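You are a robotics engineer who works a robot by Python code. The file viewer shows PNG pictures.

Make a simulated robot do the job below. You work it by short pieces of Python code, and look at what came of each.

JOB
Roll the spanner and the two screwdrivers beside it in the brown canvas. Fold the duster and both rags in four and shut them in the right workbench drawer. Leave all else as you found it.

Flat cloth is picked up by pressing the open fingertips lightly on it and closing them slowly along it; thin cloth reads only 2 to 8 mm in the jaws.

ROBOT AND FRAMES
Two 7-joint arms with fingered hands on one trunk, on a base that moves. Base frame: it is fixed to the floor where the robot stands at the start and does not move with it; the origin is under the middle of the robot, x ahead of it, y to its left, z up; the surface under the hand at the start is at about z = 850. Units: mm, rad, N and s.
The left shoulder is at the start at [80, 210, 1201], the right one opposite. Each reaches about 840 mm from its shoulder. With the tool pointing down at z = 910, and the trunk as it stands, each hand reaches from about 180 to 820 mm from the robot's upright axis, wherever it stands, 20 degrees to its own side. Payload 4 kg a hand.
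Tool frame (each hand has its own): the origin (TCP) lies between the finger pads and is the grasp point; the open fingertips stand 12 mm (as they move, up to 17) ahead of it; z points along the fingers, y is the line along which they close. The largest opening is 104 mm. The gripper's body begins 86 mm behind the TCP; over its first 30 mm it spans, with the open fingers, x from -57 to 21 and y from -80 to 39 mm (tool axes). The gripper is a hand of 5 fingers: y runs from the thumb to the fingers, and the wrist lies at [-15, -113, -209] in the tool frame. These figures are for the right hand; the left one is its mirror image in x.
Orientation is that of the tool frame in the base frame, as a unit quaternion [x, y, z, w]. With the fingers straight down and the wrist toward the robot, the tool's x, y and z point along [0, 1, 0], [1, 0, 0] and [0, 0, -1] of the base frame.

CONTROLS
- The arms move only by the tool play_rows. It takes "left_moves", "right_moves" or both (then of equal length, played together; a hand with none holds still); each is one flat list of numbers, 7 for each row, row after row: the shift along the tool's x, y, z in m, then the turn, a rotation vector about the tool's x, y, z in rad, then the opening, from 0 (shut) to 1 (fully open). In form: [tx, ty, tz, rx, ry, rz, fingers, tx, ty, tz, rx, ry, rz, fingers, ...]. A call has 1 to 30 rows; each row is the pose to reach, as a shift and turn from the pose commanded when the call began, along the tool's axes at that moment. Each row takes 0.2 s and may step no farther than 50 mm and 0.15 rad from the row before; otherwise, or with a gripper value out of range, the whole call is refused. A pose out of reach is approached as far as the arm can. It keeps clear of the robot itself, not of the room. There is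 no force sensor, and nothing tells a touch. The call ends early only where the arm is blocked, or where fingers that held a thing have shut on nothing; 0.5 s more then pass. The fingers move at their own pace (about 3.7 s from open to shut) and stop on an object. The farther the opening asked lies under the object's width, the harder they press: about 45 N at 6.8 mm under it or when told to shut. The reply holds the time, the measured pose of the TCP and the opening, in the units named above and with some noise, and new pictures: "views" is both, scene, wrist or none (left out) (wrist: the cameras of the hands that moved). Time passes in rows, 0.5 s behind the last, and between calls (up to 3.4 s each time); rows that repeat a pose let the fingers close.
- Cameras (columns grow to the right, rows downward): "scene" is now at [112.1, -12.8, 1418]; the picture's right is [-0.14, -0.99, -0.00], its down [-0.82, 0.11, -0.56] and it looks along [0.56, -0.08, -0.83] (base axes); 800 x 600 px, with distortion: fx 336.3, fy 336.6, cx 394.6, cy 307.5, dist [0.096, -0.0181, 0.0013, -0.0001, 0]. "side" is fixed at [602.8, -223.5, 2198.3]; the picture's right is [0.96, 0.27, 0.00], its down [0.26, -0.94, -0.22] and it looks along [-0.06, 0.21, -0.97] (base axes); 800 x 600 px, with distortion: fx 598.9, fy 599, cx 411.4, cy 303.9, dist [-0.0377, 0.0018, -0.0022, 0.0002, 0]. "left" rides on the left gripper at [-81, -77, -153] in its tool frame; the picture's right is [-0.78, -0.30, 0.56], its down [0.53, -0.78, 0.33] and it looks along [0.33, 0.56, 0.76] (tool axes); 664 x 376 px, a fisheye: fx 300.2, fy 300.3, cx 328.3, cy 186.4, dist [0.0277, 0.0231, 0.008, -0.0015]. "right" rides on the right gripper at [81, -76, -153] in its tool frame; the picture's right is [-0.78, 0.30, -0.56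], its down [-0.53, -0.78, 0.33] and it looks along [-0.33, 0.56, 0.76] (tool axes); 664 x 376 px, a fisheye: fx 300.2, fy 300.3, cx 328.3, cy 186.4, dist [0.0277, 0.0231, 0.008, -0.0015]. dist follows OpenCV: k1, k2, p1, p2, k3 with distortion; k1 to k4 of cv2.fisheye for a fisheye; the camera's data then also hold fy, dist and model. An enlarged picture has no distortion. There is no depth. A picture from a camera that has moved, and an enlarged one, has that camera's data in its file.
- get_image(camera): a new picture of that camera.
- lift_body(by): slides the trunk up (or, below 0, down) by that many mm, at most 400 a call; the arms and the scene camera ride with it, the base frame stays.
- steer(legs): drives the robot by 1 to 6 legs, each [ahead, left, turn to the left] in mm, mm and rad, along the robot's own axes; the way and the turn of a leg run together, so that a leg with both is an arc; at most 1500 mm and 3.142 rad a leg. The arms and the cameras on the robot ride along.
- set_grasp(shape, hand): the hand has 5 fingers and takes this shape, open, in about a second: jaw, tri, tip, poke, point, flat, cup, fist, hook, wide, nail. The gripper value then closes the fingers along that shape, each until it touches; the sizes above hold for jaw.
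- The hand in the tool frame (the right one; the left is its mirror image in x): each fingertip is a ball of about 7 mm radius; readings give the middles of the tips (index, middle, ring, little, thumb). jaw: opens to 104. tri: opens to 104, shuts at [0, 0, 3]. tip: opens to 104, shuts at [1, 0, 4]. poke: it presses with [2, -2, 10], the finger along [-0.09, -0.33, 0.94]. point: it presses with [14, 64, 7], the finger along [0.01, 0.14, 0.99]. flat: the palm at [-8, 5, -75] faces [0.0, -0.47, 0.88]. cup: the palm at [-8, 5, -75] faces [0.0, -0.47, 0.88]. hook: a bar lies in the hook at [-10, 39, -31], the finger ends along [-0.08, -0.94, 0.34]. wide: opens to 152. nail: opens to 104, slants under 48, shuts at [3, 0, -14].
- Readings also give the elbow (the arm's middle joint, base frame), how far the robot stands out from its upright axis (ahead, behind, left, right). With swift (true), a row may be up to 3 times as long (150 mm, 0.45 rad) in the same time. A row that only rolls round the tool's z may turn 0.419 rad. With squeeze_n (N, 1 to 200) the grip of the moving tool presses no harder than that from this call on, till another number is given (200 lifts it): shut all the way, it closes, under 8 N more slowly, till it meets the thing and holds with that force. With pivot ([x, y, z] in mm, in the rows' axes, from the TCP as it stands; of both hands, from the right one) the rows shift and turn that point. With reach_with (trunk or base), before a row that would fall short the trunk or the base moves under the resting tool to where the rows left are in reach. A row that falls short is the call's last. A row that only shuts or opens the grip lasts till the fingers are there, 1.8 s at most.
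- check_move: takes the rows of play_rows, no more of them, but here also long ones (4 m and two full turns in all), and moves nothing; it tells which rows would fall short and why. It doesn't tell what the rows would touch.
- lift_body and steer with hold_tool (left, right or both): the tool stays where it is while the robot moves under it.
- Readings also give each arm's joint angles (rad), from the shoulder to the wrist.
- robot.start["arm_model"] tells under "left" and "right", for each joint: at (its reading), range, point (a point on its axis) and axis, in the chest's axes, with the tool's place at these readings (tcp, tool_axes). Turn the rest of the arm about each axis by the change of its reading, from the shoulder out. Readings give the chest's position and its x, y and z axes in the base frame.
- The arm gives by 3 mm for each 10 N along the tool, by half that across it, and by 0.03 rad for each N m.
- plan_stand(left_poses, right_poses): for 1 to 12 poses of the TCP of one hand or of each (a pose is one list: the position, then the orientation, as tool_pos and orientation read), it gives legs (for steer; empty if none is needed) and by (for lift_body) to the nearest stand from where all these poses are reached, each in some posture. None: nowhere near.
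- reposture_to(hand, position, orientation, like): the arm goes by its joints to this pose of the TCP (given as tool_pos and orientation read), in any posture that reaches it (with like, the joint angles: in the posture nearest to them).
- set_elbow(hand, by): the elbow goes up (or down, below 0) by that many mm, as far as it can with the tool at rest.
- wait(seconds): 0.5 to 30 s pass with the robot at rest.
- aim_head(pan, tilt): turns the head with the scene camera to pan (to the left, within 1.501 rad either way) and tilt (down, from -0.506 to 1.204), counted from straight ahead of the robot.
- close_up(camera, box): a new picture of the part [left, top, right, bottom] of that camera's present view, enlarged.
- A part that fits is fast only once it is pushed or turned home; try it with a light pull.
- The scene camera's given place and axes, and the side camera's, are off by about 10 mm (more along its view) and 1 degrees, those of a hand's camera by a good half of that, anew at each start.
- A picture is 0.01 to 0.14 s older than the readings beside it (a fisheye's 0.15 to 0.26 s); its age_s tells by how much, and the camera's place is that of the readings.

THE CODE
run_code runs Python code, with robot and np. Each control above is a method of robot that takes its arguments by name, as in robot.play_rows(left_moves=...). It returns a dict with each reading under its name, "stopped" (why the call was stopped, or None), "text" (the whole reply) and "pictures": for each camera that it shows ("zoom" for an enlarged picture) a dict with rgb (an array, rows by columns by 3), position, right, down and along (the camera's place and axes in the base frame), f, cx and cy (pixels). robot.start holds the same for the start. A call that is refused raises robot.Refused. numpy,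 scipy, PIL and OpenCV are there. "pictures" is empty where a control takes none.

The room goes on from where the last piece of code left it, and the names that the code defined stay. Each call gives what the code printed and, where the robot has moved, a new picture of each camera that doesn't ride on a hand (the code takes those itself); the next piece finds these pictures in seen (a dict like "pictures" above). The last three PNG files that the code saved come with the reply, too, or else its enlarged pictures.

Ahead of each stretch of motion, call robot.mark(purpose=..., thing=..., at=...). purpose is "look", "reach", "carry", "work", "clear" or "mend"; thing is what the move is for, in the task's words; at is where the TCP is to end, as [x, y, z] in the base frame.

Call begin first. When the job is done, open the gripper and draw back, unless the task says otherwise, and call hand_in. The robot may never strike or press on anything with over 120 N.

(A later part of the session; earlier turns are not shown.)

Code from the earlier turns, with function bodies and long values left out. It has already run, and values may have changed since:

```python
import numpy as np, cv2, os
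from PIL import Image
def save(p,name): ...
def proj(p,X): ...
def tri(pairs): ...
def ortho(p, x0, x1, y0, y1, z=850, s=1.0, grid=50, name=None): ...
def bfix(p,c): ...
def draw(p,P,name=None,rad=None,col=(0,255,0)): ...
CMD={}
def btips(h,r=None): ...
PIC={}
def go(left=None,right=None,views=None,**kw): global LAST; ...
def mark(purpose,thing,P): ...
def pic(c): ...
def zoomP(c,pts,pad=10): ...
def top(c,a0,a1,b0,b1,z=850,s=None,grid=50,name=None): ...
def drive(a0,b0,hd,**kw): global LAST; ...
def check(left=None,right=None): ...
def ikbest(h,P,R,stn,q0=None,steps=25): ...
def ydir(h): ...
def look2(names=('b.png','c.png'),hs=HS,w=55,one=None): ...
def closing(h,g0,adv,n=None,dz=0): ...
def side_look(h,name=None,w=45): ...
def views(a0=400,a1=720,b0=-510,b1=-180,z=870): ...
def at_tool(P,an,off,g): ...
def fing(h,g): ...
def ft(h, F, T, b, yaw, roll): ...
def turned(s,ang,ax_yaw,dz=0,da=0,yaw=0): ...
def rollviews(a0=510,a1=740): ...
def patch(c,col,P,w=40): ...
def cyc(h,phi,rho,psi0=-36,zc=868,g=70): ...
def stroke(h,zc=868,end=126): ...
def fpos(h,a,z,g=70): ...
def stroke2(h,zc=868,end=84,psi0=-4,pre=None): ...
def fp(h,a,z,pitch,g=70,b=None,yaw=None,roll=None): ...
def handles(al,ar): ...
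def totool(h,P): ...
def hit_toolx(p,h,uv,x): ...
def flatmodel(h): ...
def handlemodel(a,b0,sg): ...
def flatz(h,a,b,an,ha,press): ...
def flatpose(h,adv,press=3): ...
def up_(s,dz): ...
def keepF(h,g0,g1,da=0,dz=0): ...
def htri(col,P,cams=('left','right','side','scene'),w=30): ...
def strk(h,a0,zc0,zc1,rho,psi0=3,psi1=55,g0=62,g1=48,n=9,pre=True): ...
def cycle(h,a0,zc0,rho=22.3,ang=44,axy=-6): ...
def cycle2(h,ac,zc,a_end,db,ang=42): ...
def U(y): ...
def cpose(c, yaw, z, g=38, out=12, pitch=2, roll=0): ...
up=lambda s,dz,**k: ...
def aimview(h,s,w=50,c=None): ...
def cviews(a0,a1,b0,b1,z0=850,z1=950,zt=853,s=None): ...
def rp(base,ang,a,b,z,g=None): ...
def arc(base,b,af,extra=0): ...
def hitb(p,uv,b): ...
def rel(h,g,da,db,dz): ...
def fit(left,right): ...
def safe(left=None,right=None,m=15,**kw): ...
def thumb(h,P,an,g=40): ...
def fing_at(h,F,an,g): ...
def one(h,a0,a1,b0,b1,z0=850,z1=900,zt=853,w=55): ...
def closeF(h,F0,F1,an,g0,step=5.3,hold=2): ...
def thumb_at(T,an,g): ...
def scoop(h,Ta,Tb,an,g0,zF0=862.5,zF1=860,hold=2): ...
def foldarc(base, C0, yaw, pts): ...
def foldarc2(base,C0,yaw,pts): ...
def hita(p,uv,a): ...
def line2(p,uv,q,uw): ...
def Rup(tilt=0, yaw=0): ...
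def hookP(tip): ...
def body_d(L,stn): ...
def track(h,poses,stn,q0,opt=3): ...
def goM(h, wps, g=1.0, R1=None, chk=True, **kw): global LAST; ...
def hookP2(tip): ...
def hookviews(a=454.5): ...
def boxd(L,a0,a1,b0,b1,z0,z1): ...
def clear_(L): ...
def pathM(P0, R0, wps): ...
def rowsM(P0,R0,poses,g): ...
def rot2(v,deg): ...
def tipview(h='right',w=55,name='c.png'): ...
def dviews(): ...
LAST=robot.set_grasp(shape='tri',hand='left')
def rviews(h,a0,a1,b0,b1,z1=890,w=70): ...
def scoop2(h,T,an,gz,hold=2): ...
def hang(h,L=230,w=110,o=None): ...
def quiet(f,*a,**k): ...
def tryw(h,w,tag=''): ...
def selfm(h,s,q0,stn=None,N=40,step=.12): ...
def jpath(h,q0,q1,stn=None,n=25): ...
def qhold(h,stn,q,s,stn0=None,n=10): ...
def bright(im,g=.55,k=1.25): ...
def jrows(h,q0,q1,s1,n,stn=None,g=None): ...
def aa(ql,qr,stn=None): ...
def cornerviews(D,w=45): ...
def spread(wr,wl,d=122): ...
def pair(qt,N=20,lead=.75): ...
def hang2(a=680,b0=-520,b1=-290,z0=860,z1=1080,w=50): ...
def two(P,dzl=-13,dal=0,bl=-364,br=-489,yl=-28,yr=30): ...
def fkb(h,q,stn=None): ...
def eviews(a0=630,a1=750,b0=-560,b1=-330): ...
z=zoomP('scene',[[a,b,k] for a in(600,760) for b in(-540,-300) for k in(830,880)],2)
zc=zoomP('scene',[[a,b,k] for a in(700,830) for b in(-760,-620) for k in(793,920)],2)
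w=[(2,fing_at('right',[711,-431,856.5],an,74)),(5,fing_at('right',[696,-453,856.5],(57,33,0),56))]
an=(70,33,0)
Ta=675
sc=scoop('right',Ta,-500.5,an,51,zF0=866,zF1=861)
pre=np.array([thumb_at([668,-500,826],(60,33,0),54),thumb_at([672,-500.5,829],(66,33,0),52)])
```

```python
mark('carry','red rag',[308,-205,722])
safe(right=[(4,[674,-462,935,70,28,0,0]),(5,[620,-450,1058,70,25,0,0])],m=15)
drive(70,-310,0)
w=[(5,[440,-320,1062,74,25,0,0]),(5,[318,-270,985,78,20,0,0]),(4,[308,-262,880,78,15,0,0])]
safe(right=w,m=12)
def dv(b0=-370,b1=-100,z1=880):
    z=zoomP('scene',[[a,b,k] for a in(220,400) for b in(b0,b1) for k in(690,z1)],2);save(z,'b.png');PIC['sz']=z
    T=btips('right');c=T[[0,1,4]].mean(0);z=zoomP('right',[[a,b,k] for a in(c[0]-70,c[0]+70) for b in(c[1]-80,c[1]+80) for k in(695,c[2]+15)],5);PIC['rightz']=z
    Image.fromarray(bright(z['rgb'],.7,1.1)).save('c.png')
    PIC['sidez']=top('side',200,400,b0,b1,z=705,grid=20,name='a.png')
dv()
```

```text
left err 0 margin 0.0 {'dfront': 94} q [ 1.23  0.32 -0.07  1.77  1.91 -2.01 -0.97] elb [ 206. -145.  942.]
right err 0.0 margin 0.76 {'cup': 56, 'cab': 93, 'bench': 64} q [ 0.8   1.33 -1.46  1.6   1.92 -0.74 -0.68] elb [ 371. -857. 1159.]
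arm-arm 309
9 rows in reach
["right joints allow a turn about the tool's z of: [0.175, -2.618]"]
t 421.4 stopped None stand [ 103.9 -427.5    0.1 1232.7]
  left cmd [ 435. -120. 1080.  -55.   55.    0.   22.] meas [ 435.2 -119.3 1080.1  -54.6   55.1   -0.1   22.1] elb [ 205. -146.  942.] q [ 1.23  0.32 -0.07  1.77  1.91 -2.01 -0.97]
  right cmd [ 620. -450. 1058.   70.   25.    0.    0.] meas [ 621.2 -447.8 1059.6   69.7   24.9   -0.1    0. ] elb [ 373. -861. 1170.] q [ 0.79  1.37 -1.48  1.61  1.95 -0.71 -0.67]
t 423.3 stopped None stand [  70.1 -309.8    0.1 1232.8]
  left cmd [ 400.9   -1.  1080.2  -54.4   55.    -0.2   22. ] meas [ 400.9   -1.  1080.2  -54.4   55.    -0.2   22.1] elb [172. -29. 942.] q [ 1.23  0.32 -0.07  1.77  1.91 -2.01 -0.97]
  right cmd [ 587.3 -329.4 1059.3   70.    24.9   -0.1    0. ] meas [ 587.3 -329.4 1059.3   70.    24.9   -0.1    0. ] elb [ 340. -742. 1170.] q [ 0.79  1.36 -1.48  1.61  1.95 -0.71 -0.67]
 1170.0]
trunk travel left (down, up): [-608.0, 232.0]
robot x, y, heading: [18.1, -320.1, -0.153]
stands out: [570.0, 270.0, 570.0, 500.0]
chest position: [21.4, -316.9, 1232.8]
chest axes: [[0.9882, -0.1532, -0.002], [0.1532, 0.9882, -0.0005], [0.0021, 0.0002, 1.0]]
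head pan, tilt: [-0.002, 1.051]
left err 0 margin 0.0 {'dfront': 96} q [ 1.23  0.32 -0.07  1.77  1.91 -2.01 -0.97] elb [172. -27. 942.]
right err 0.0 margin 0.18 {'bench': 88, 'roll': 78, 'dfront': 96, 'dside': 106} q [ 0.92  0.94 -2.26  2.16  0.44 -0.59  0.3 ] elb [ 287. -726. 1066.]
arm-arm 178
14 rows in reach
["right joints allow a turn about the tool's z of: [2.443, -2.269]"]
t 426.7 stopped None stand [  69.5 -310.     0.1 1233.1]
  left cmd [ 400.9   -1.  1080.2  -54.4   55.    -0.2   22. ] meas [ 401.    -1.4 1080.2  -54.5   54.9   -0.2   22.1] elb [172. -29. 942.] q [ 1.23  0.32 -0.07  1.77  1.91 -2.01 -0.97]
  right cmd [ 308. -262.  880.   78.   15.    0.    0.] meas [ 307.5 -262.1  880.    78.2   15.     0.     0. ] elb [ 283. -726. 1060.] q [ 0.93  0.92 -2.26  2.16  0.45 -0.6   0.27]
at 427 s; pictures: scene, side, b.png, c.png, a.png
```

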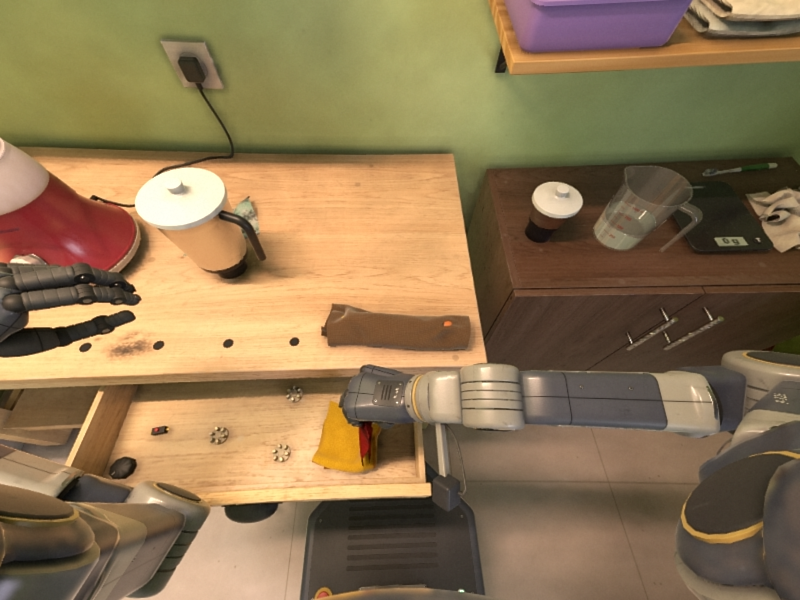

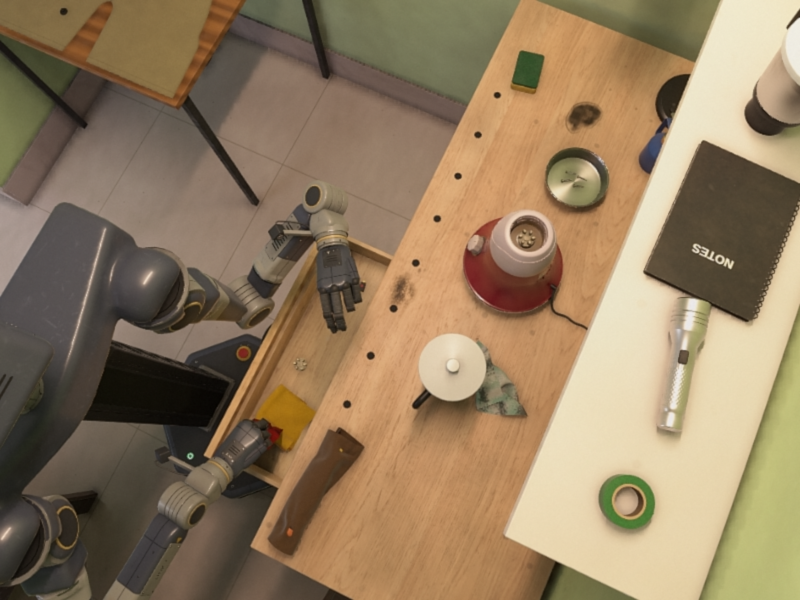

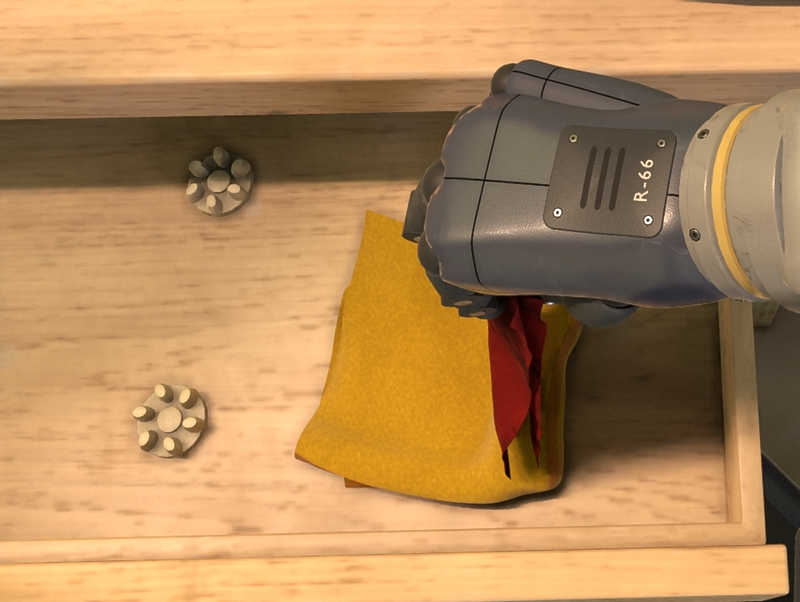

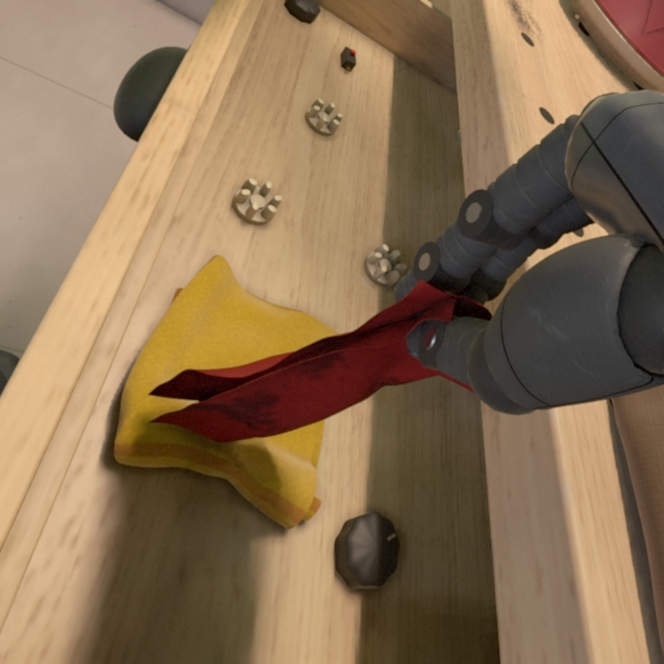

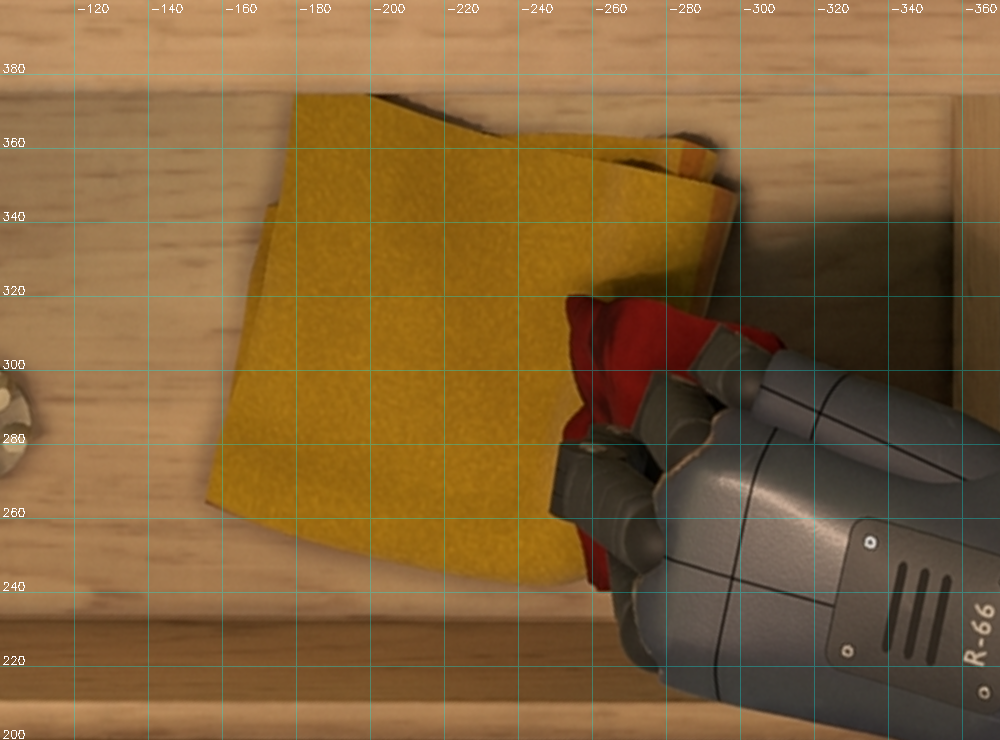

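```python
S_,R_=PIC['sz'],PIC['rightz']
print(tri([(S_,(509,478)),(R_,(150,394))]),tri([(S_,(539,466)),(R_,(152,420))]))
u=proj(PIC['sidez'],[[320,-253,705]])[0];print(tri([(PIC['sidez'],u),(R_,(222,443))]))
print('duster corner',tri([(S_,(296,457)),(R_,(217,256))]),btips('right').round(1))
```

```text
(array([ 249.6, -259.2,  730.6]), [0.7, 0.7]) (array([ 253.1, -273.1,  738.5]), [0.3, 0.3])
(array([ 310.3, -255.3,  662.6]), [1.4, 1.4])
duster corner (array([ 263.9, -157.2,  706.6]), [1.2, 1.2]) [[ 299.  -258.6  877.9]
 [ 317.6 -261.   876.4]
 [ 327.9 -288.5  942. ]
 [ 339.4 -292.4  945.9]
 [ 307.5 -270.6  874.3]]
at 427 s; pictures: none, as the robot has not moved
```

```python
mark('work','red rag',[318,-202,727])
w=[(2,[320,-263,856,76,16,0,0]),(2,[320,-245,835,75,16,0,0]),(3,[320,-205,796,74,17,0,0]),(3,[320,-160,762,74,18,0,0])]
safe(right=w,m=12)
dv(-330,-90,790)
```

```text
left err 0 margin 0.0 {'dfront': 97} q [ 1.23  0.32 -0.07  1.77  1.91 -2.01 -0.97] elb [171. -27. 942.]
right err 0.0 margin 0.24 {'bench': 21, 'roll': 50, 'dfront': 63, 'dside': 84} q [ 0.77  0.42 -2.16  1.61  0.21 -0.42  0.18] elb [ 233. -623.  965.]
arm-arm 149
10 rows in reach
["right joints allow a turn about the tool's z of: [4.014, -5.236]"]
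t 429.9 stopped None stand [  69.3 -309.5    0.1 1233.1]
  left cmd [ 400.9   -1.  1080.2  -54.4   55.    -0.2   22. ] meas [ 400.8   -0.9 1080.1  -54.4   55.    -0.2   22.1] elb [172. -29. 942.] q [ 1.23  0.32 -0.07  1.77  1.91 -2.01 -0.97]
  right cmd [ 320. -160.  762.   74.   18.    0.    0.] meas [ 319.2 -159.7  762.7   74.2   18.     0.1    0. ] elb [ 233. -624.  964.] q [ 0.76  0.42 -2.16  1.62  0.2  -0.43  0.19]
at 431 s; pictures: scene, side, b.png, c.png, a.png
```

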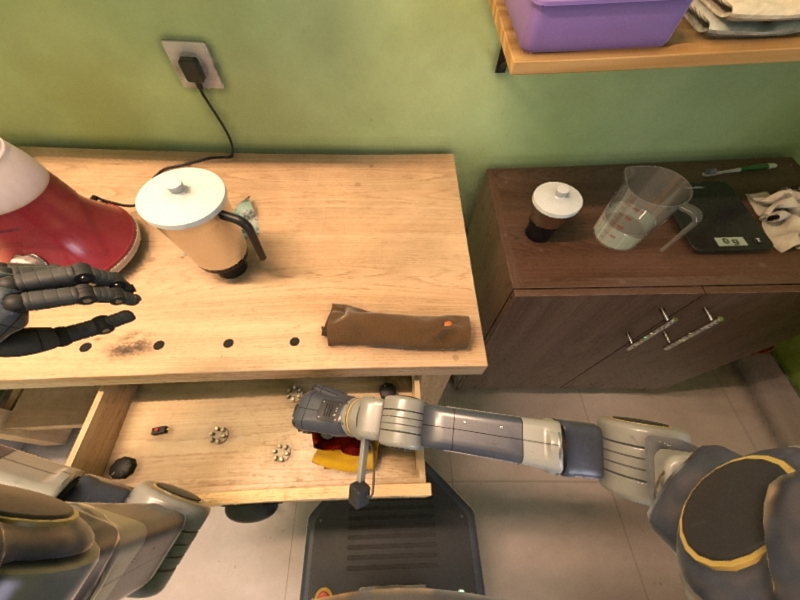

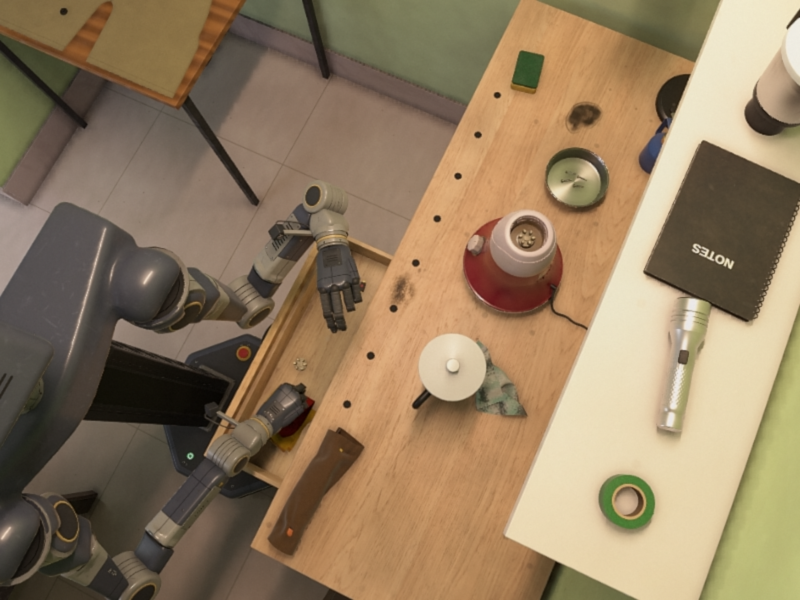

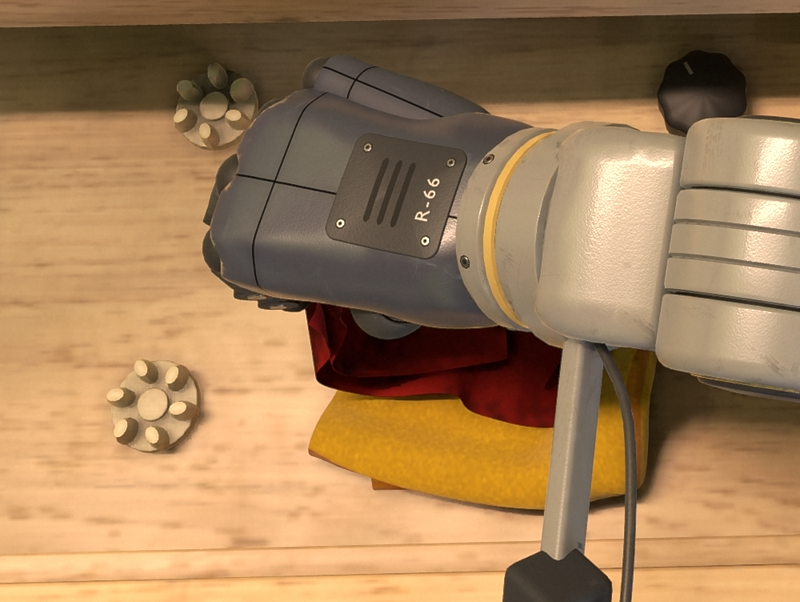

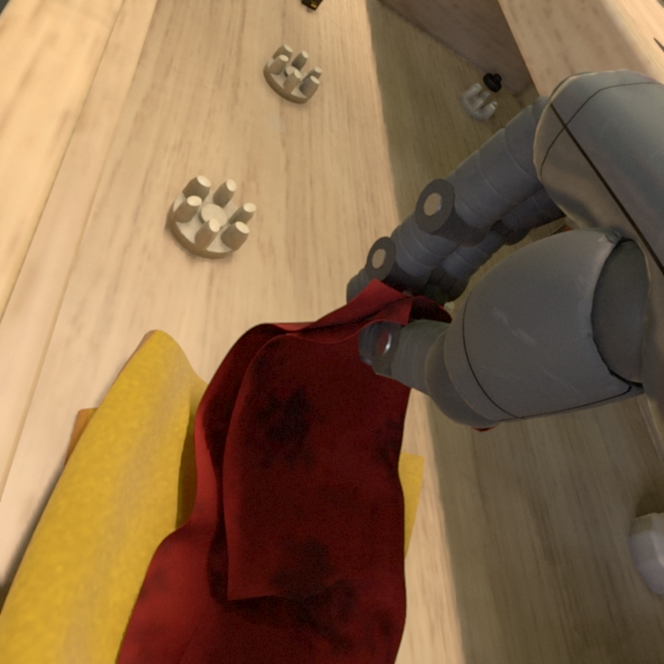

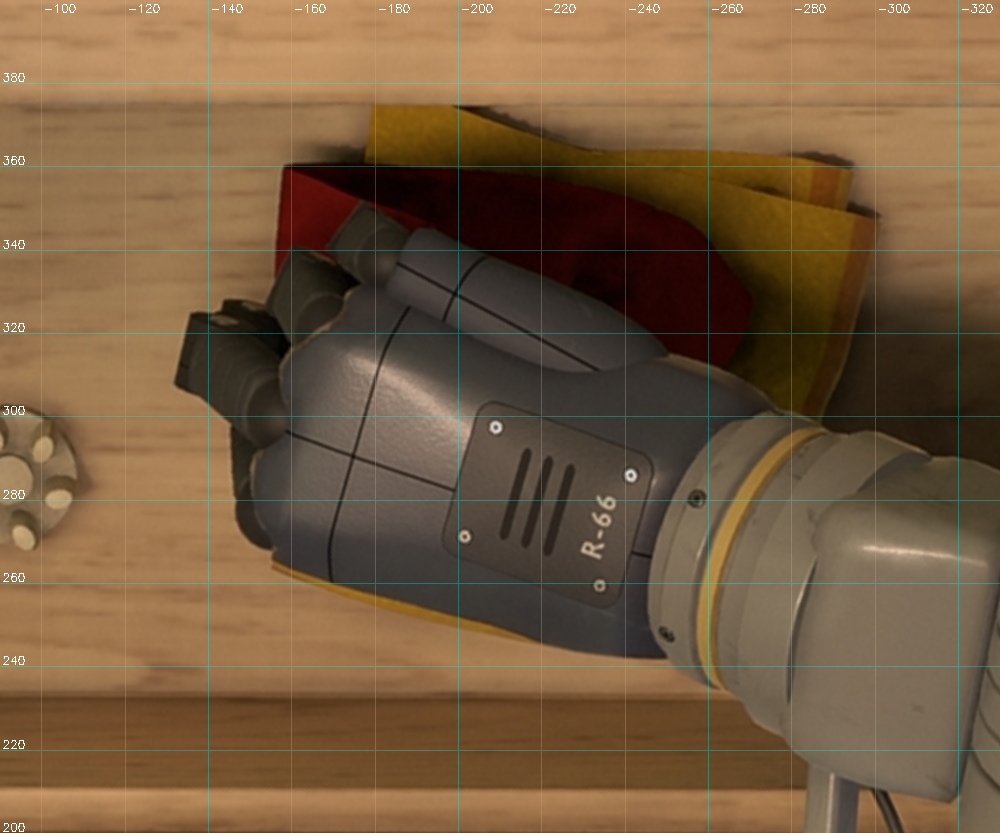

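```python
z=zoomP('right',[[a,b,k] for a in(255,370) for b in(-290,-150) for k in(698,730)],5);PIC['rightz']=z
z2=dict(z);z2['rgb']=bright(z['rgb'],.45,1.25);draw(z2,[[a,b,705] for a in (280,300,320,340) for b in (-200,-220,-240,-260)],'c.png')
s=zoomP('scene',[[a,b,k] for a in(260,330) for b in(-280,-150) for k in(698,730)],2);Image.fromarray(bright(s['rgb'],.45,1.25)).save('b.png');PIC['sz']=s
```

```text
at 431 s; pictures: c.png, b.png
```

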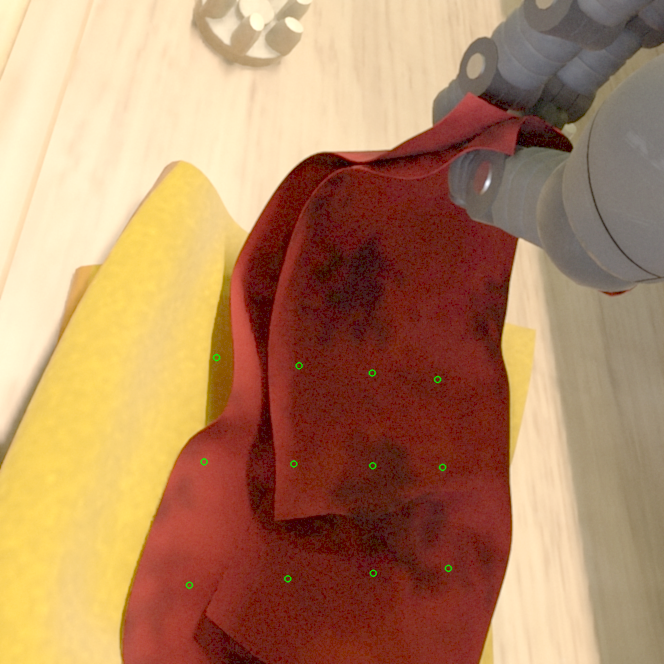

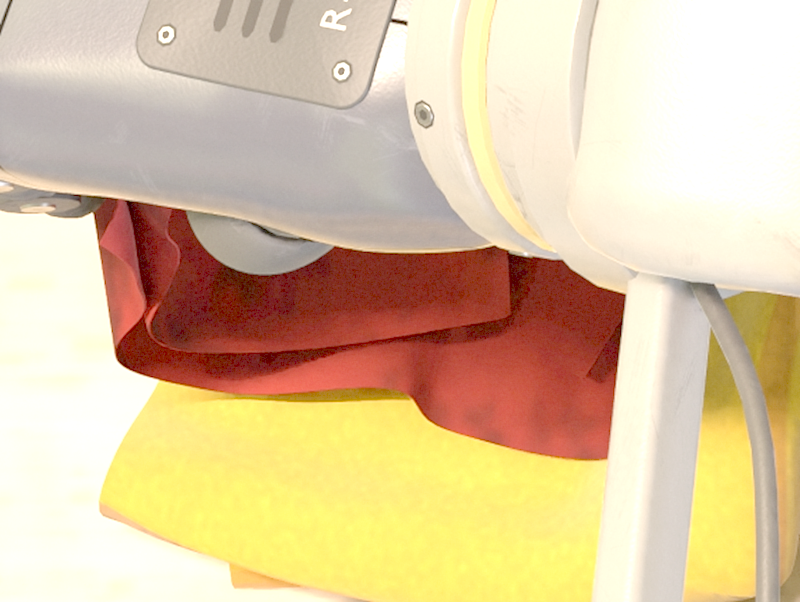

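```python
p=pic('right');Image.fromarray(bright(p['rgb'],.55,1.2)).resize((1328,752),Image.BICUBIC).save('a.png')
u=proj(p,[[300,-250,705]])[0];print(u)
z=bfix(robot.close_up(camera='right',box=[int(u[0]-90),196,int(u[0]+110),376])['pictures']['zoom'],'right')
z2=dict(z);z2['rgb']=bright(z['rgb'],.45,1.25);draw(z2,[[a,b,705] for a in (280,300,320,340) for b in (-200,-220,-240,-260)],'c.png')
print(tri([(PIC['rightz'],(275,519)),(PIC['sz'],(510,316))]),tri([(PIC['rightz'],(193,636)),(PIC['sz'],(588,376))]))
```

```text
[260.76 398.44]
(array([ 293. , -230.3,  711.9]), [0.7, 0.7]) (array([ 283. , -245.5,  703.3]), [2.0, 2.0])
at 431 s; pictures: a.png, c.png
```

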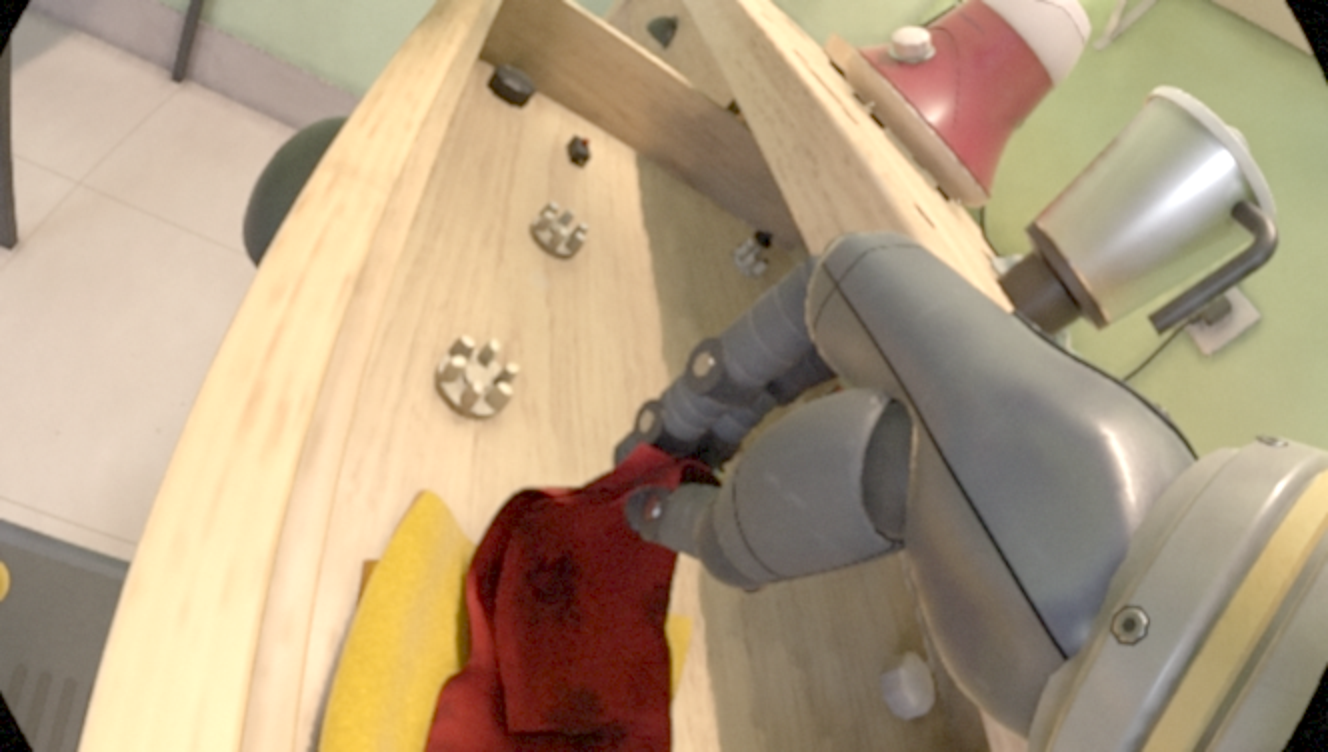

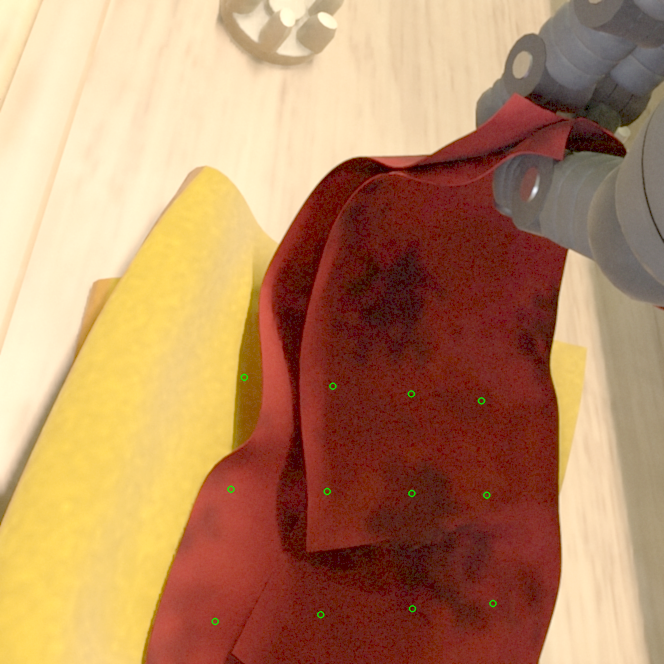

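```python
mark('mend','red rag',[320,-300,868])
w=[(3,[320,-190,830,75,17,0,0]),(3,[320,-265,872,76,14,0,0]),(2,[320,-303,868,77,12,0,0])]
safe(right=w,m=12)
dv(-370,-130,880)
```

```text
left err 0 margin 0.0 {'dfront': 97} q [ 1.23  0.32 -0.07  1.77  1.91 -2.01 -0.97] elb [171. -27. 942.]
right err 0.0 margin 0.26 {'bench': 21, 'roll': 51, 'dfront': 67, 'dside': 80} q [ 1.02  1.05 -2.31  2.16  0.57 -0.52  0.19] elb [ 274. -753. 1096.]
arm-arm 141
8 rows in reach
["right joints allow a turn about the tool's z of: [1.92, -2.793]"]
t 432.6 stopped None stand [  69.6 -310.2    0.1 1233.1]
  left cmd [ 400.9   -1.  1080.2  -54.4   55.    -0.2   22. ] meas [ 401.    -1.6 1080.2  -54.4   55.    -0.2   22.1] elb [172. -29. 942.] q [ 1.23  0.32 -0.07  1.77  1.91 -2.01 -0.97]
  right cmd [ 320. -303.  868.   77.   12.    0.    0.] meas [ 319.5 -303.3  868.6   76.9   12.     0.     0. ] elb [ 273. -754. 1092.] q [ 1.02  1.03 -2.31  2.17  0.55 -0.53  0.2 ]
at 433 s; pictures: scene, side, b.png, c.png, a.png
```

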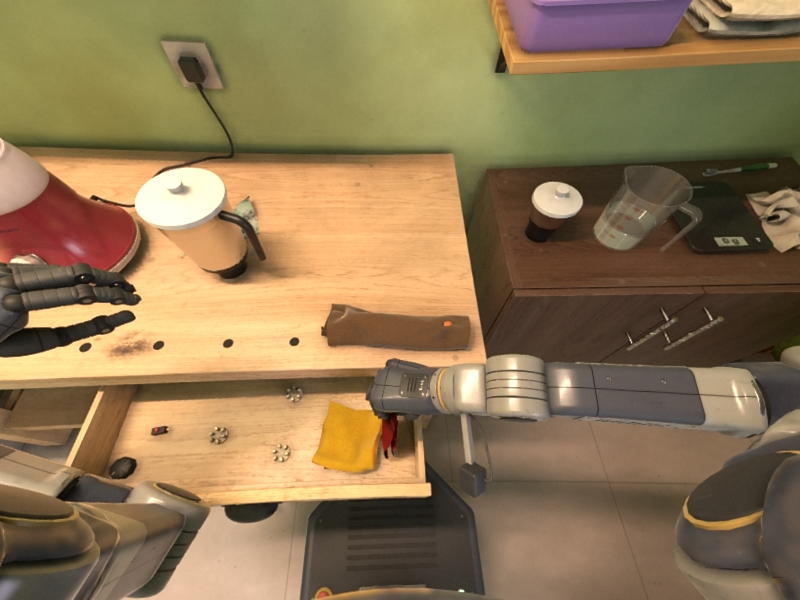

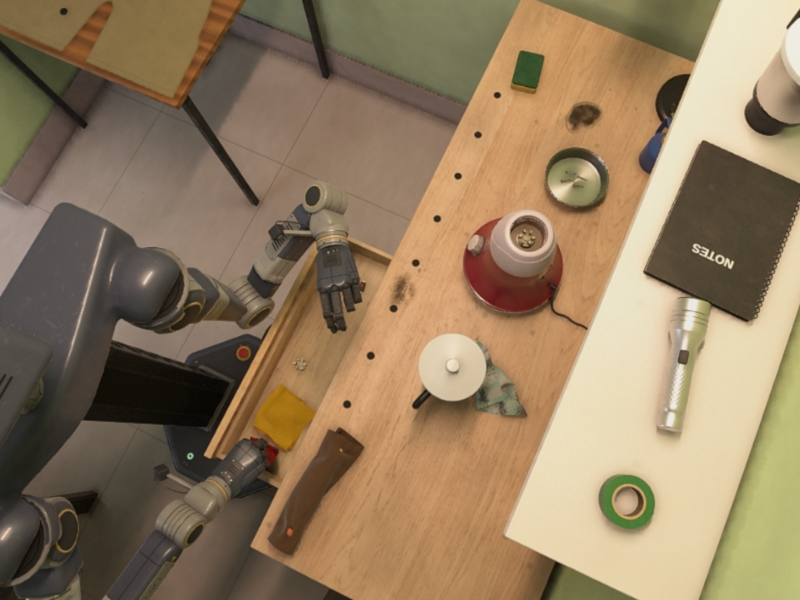

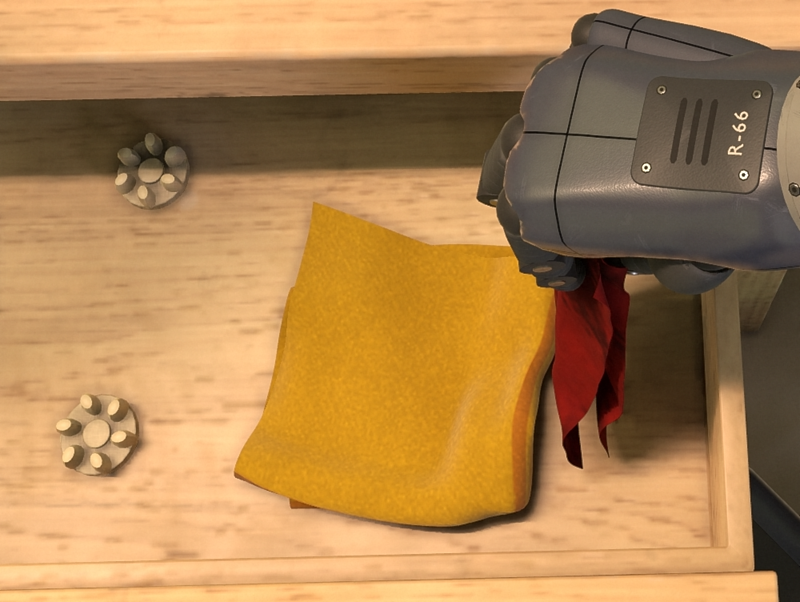

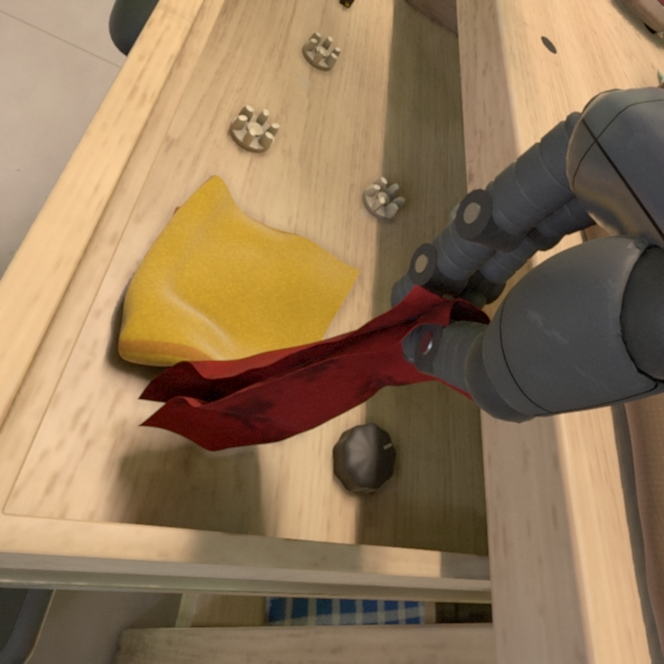

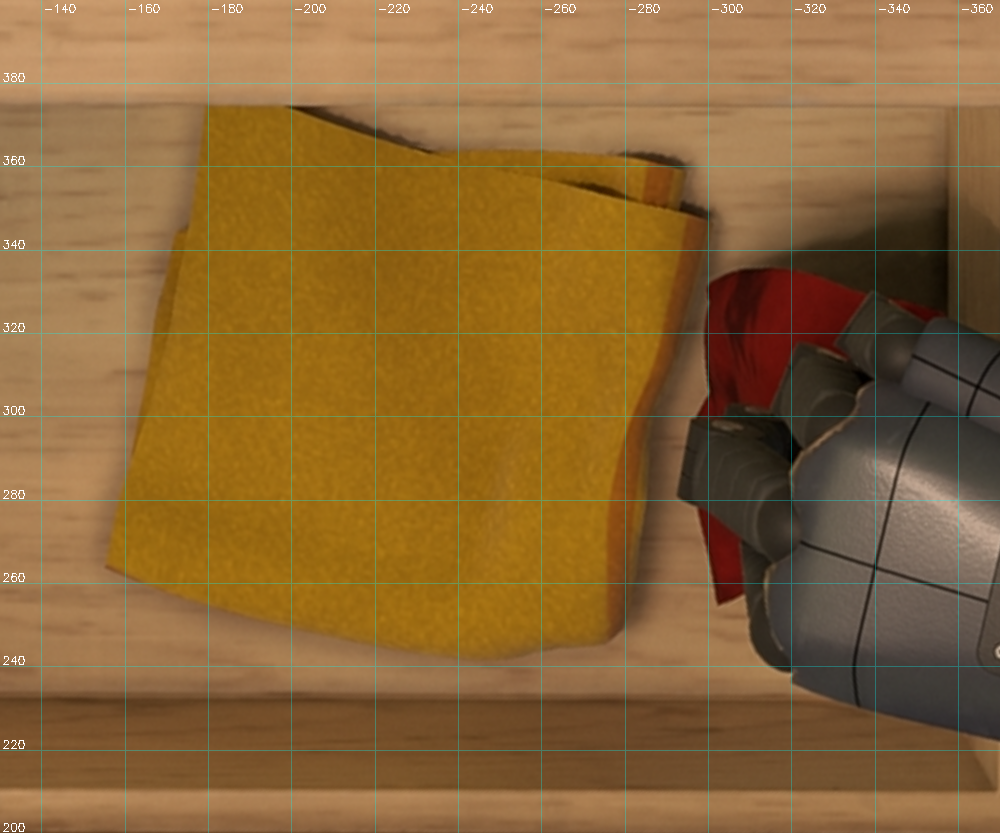

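```python
mark('work','red rag',[318,-202,727])
w=[(2,[319,-300,849,76,13,0,0]),(2,[319,-268,844,76,14,0,0]),(2,[319,-234,830,75,16,0,0]),(3,[319,-194,801,74,17,0,0]),(3,[319,-156,764,74,18,0,0])]
safe(right=w,m=12)
def dv2():
    z=zoomP('right',[[a,b,k] for a in(255,370) for b in(-290,-150) for k in(698,730)],5);PIC['rightz']=z
    z2=dict(z);z2['rgb']=bright(z['rgb'],.45,1.25);draw(z2,[[a,b,705] for a in (280,300,320,340) for b in (-200,-220,-240,-260)],'c.png')
    s=zoomP('scene',[[a,b,k] for a in(250,370) for b in(-290,-140) for k in(698,730)],2);Image.fromarray(bright(s['rgb'],.5,1.2)).save('b.png');PIC['sz']=s
    PIC['sidez']=top('side',220,400,-320,-110,z=707,grid=20,name='a.png')
dv2()
```

```text
left err 0 margin 0.0 {'dfront': 97} q [ 1.23  0.32 -0.07  1.77  1.91 -2.01 -0.97] elb [171. -27. 942.]
right err 0.0 margin 0.2 {'bench': 22, 'roll': 52, 'dfront': 62, 'dside': 62} q [ 0.79  0.39 -2.15  1.61  0.23 -0.44  0.12] elb [ 225. -619.  961.]
arm-arm 144
12 rows in reach
["right joints allow a turn about the tool's z of: [4.014, -5.411]"]
t 436.2 stopped None stand [  69.3 -309.4    0.1 1233.2]
  left cmd [ 400.9   -1.  1080.2  -54.4   55.    -0.2   22. ] meas [ 400.9   -0.9 1080.1  -54.4   55.    -0.2   22.1] elb [172. -29. 942.] q [ 1.23  0.32 -0.07  1.77  1.91 -2.01 -0.97]
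  right cmd [ 319. -156.  764.   74.   18.    0.    0.] meas [ 319.1 -156.2  764.    74.    17.9    0.2    0. ] elb [ 222. -619.  959.] q [ 0.79  0.39 -2.15  1.61  0.24 -0.45  0.1 ]
at 436 s; pictures: scene, side, c.png, b.png, a.png
```

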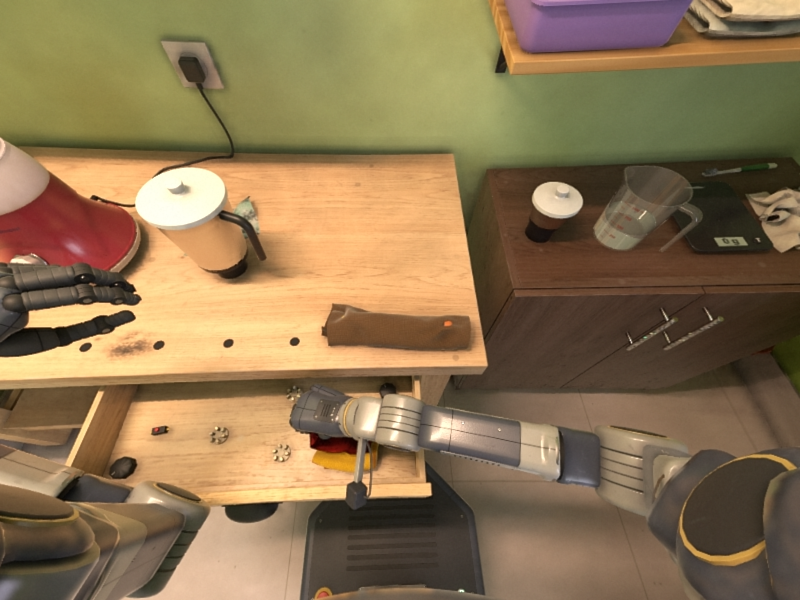

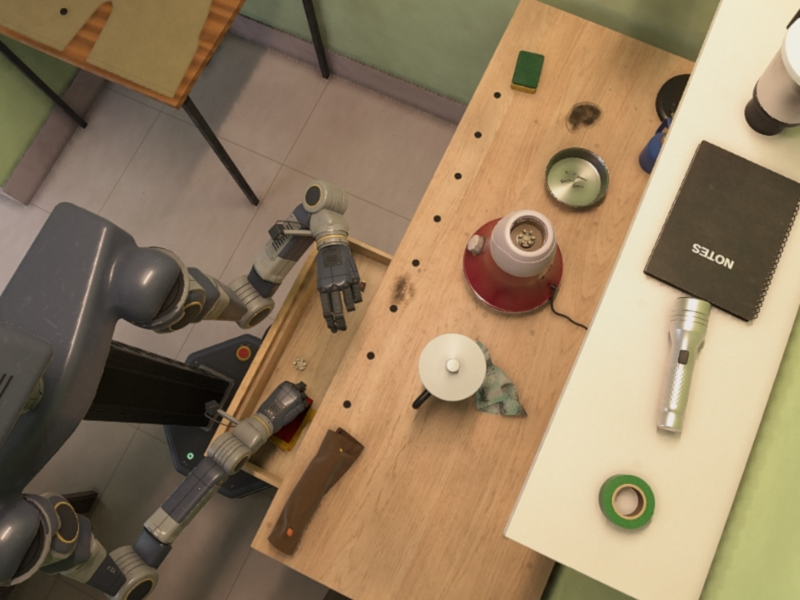

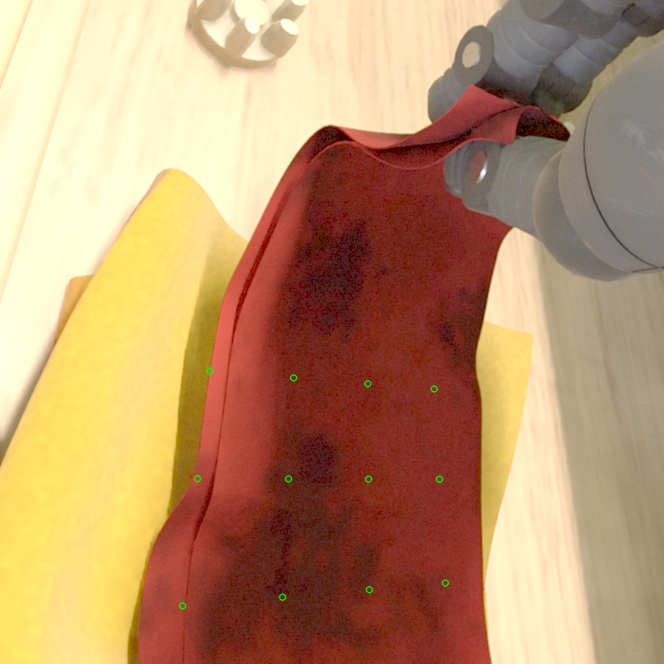

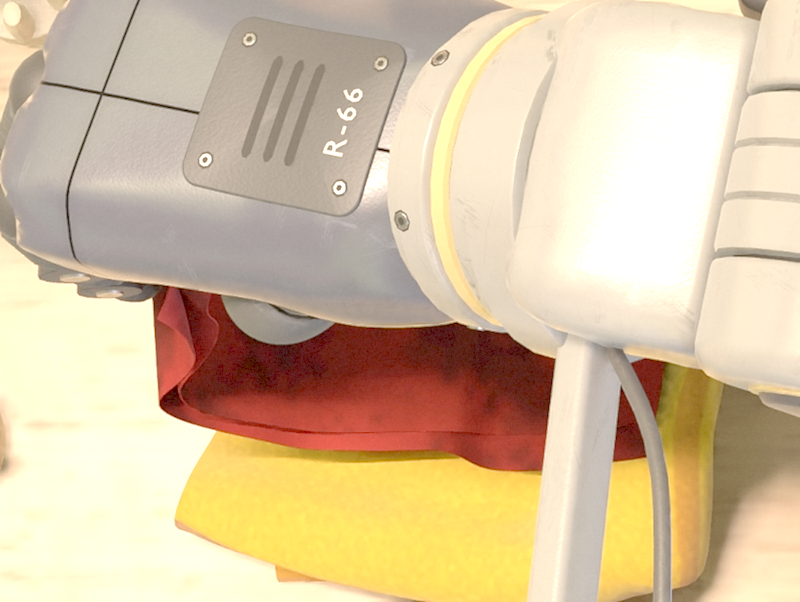

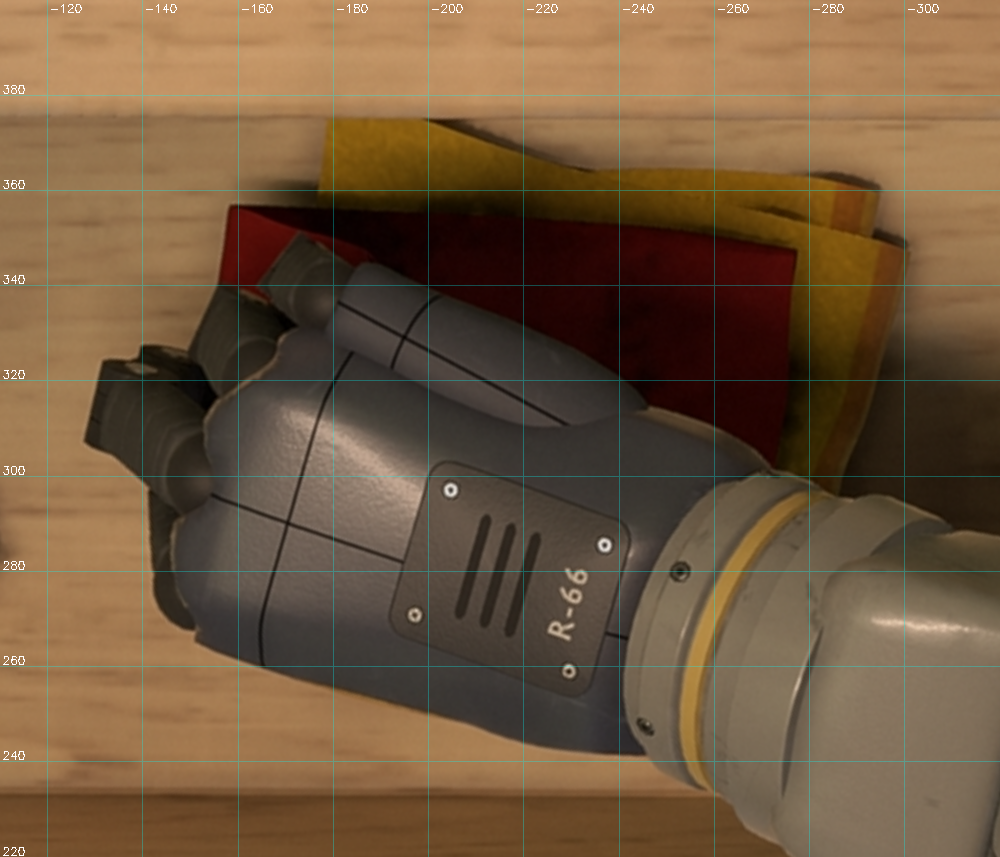

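```python
import inspect
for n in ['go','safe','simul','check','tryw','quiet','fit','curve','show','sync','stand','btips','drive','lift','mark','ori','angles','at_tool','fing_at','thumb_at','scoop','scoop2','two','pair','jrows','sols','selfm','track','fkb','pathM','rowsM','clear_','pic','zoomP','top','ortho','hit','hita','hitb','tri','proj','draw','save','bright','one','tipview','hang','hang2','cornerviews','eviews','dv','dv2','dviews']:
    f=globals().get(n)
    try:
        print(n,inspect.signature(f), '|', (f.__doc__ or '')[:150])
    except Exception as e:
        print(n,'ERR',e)
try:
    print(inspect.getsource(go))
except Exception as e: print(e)
print(CMD)
dv2()
```

```text
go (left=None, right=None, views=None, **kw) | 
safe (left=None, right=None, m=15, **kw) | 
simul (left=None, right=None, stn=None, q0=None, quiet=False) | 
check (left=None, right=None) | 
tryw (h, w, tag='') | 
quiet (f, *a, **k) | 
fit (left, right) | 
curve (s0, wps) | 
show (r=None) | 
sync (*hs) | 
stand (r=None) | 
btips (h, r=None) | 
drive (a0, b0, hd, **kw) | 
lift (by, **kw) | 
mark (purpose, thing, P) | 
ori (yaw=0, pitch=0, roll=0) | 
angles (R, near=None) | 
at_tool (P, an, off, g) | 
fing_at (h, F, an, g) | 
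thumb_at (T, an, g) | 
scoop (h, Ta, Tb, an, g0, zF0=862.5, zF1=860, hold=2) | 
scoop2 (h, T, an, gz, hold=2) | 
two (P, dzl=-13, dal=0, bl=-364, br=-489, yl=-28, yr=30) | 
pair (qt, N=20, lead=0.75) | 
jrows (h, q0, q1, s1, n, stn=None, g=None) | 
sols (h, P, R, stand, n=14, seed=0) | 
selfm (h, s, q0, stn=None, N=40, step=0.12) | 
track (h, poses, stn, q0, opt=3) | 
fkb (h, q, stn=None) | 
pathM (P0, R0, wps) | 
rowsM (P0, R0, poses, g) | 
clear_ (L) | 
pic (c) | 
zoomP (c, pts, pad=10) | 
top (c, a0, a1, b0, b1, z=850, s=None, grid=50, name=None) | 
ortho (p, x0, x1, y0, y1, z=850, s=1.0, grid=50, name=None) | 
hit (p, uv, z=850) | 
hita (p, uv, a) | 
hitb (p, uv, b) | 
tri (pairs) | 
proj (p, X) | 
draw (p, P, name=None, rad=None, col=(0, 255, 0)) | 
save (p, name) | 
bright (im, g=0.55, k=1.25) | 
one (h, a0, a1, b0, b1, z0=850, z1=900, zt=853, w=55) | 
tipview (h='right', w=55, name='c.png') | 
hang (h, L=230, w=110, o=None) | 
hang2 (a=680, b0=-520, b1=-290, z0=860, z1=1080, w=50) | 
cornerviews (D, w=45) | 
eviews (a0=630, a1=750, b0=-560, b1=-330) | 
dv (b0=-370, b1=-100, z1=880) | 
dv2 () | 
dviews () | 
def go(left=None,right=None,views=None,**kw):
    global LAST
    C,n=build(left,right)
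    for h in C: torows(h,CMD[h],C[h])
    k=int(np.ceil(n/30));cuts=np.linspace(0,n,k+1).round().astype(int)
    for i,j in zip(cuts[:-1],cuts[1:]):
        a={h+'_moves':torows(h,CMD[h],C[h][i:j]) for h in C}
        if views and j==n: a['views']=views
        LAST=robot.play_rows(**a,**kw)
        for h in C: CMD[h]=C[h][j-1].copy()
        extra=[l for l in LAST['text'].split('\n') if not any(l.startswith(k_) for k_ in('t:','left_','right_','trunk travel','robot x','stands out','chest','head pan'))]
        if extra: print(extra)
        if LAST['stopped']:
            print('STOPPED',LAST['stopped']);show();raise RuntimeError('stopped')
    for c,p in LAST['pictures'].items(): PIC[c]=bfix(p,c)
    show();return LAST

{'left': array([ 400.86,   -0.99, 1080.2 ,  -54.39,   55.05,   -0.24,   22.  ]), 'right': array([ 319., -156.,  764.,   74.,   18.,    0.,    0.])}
at 436 s; pictures: c.png, b.png, a.png
```

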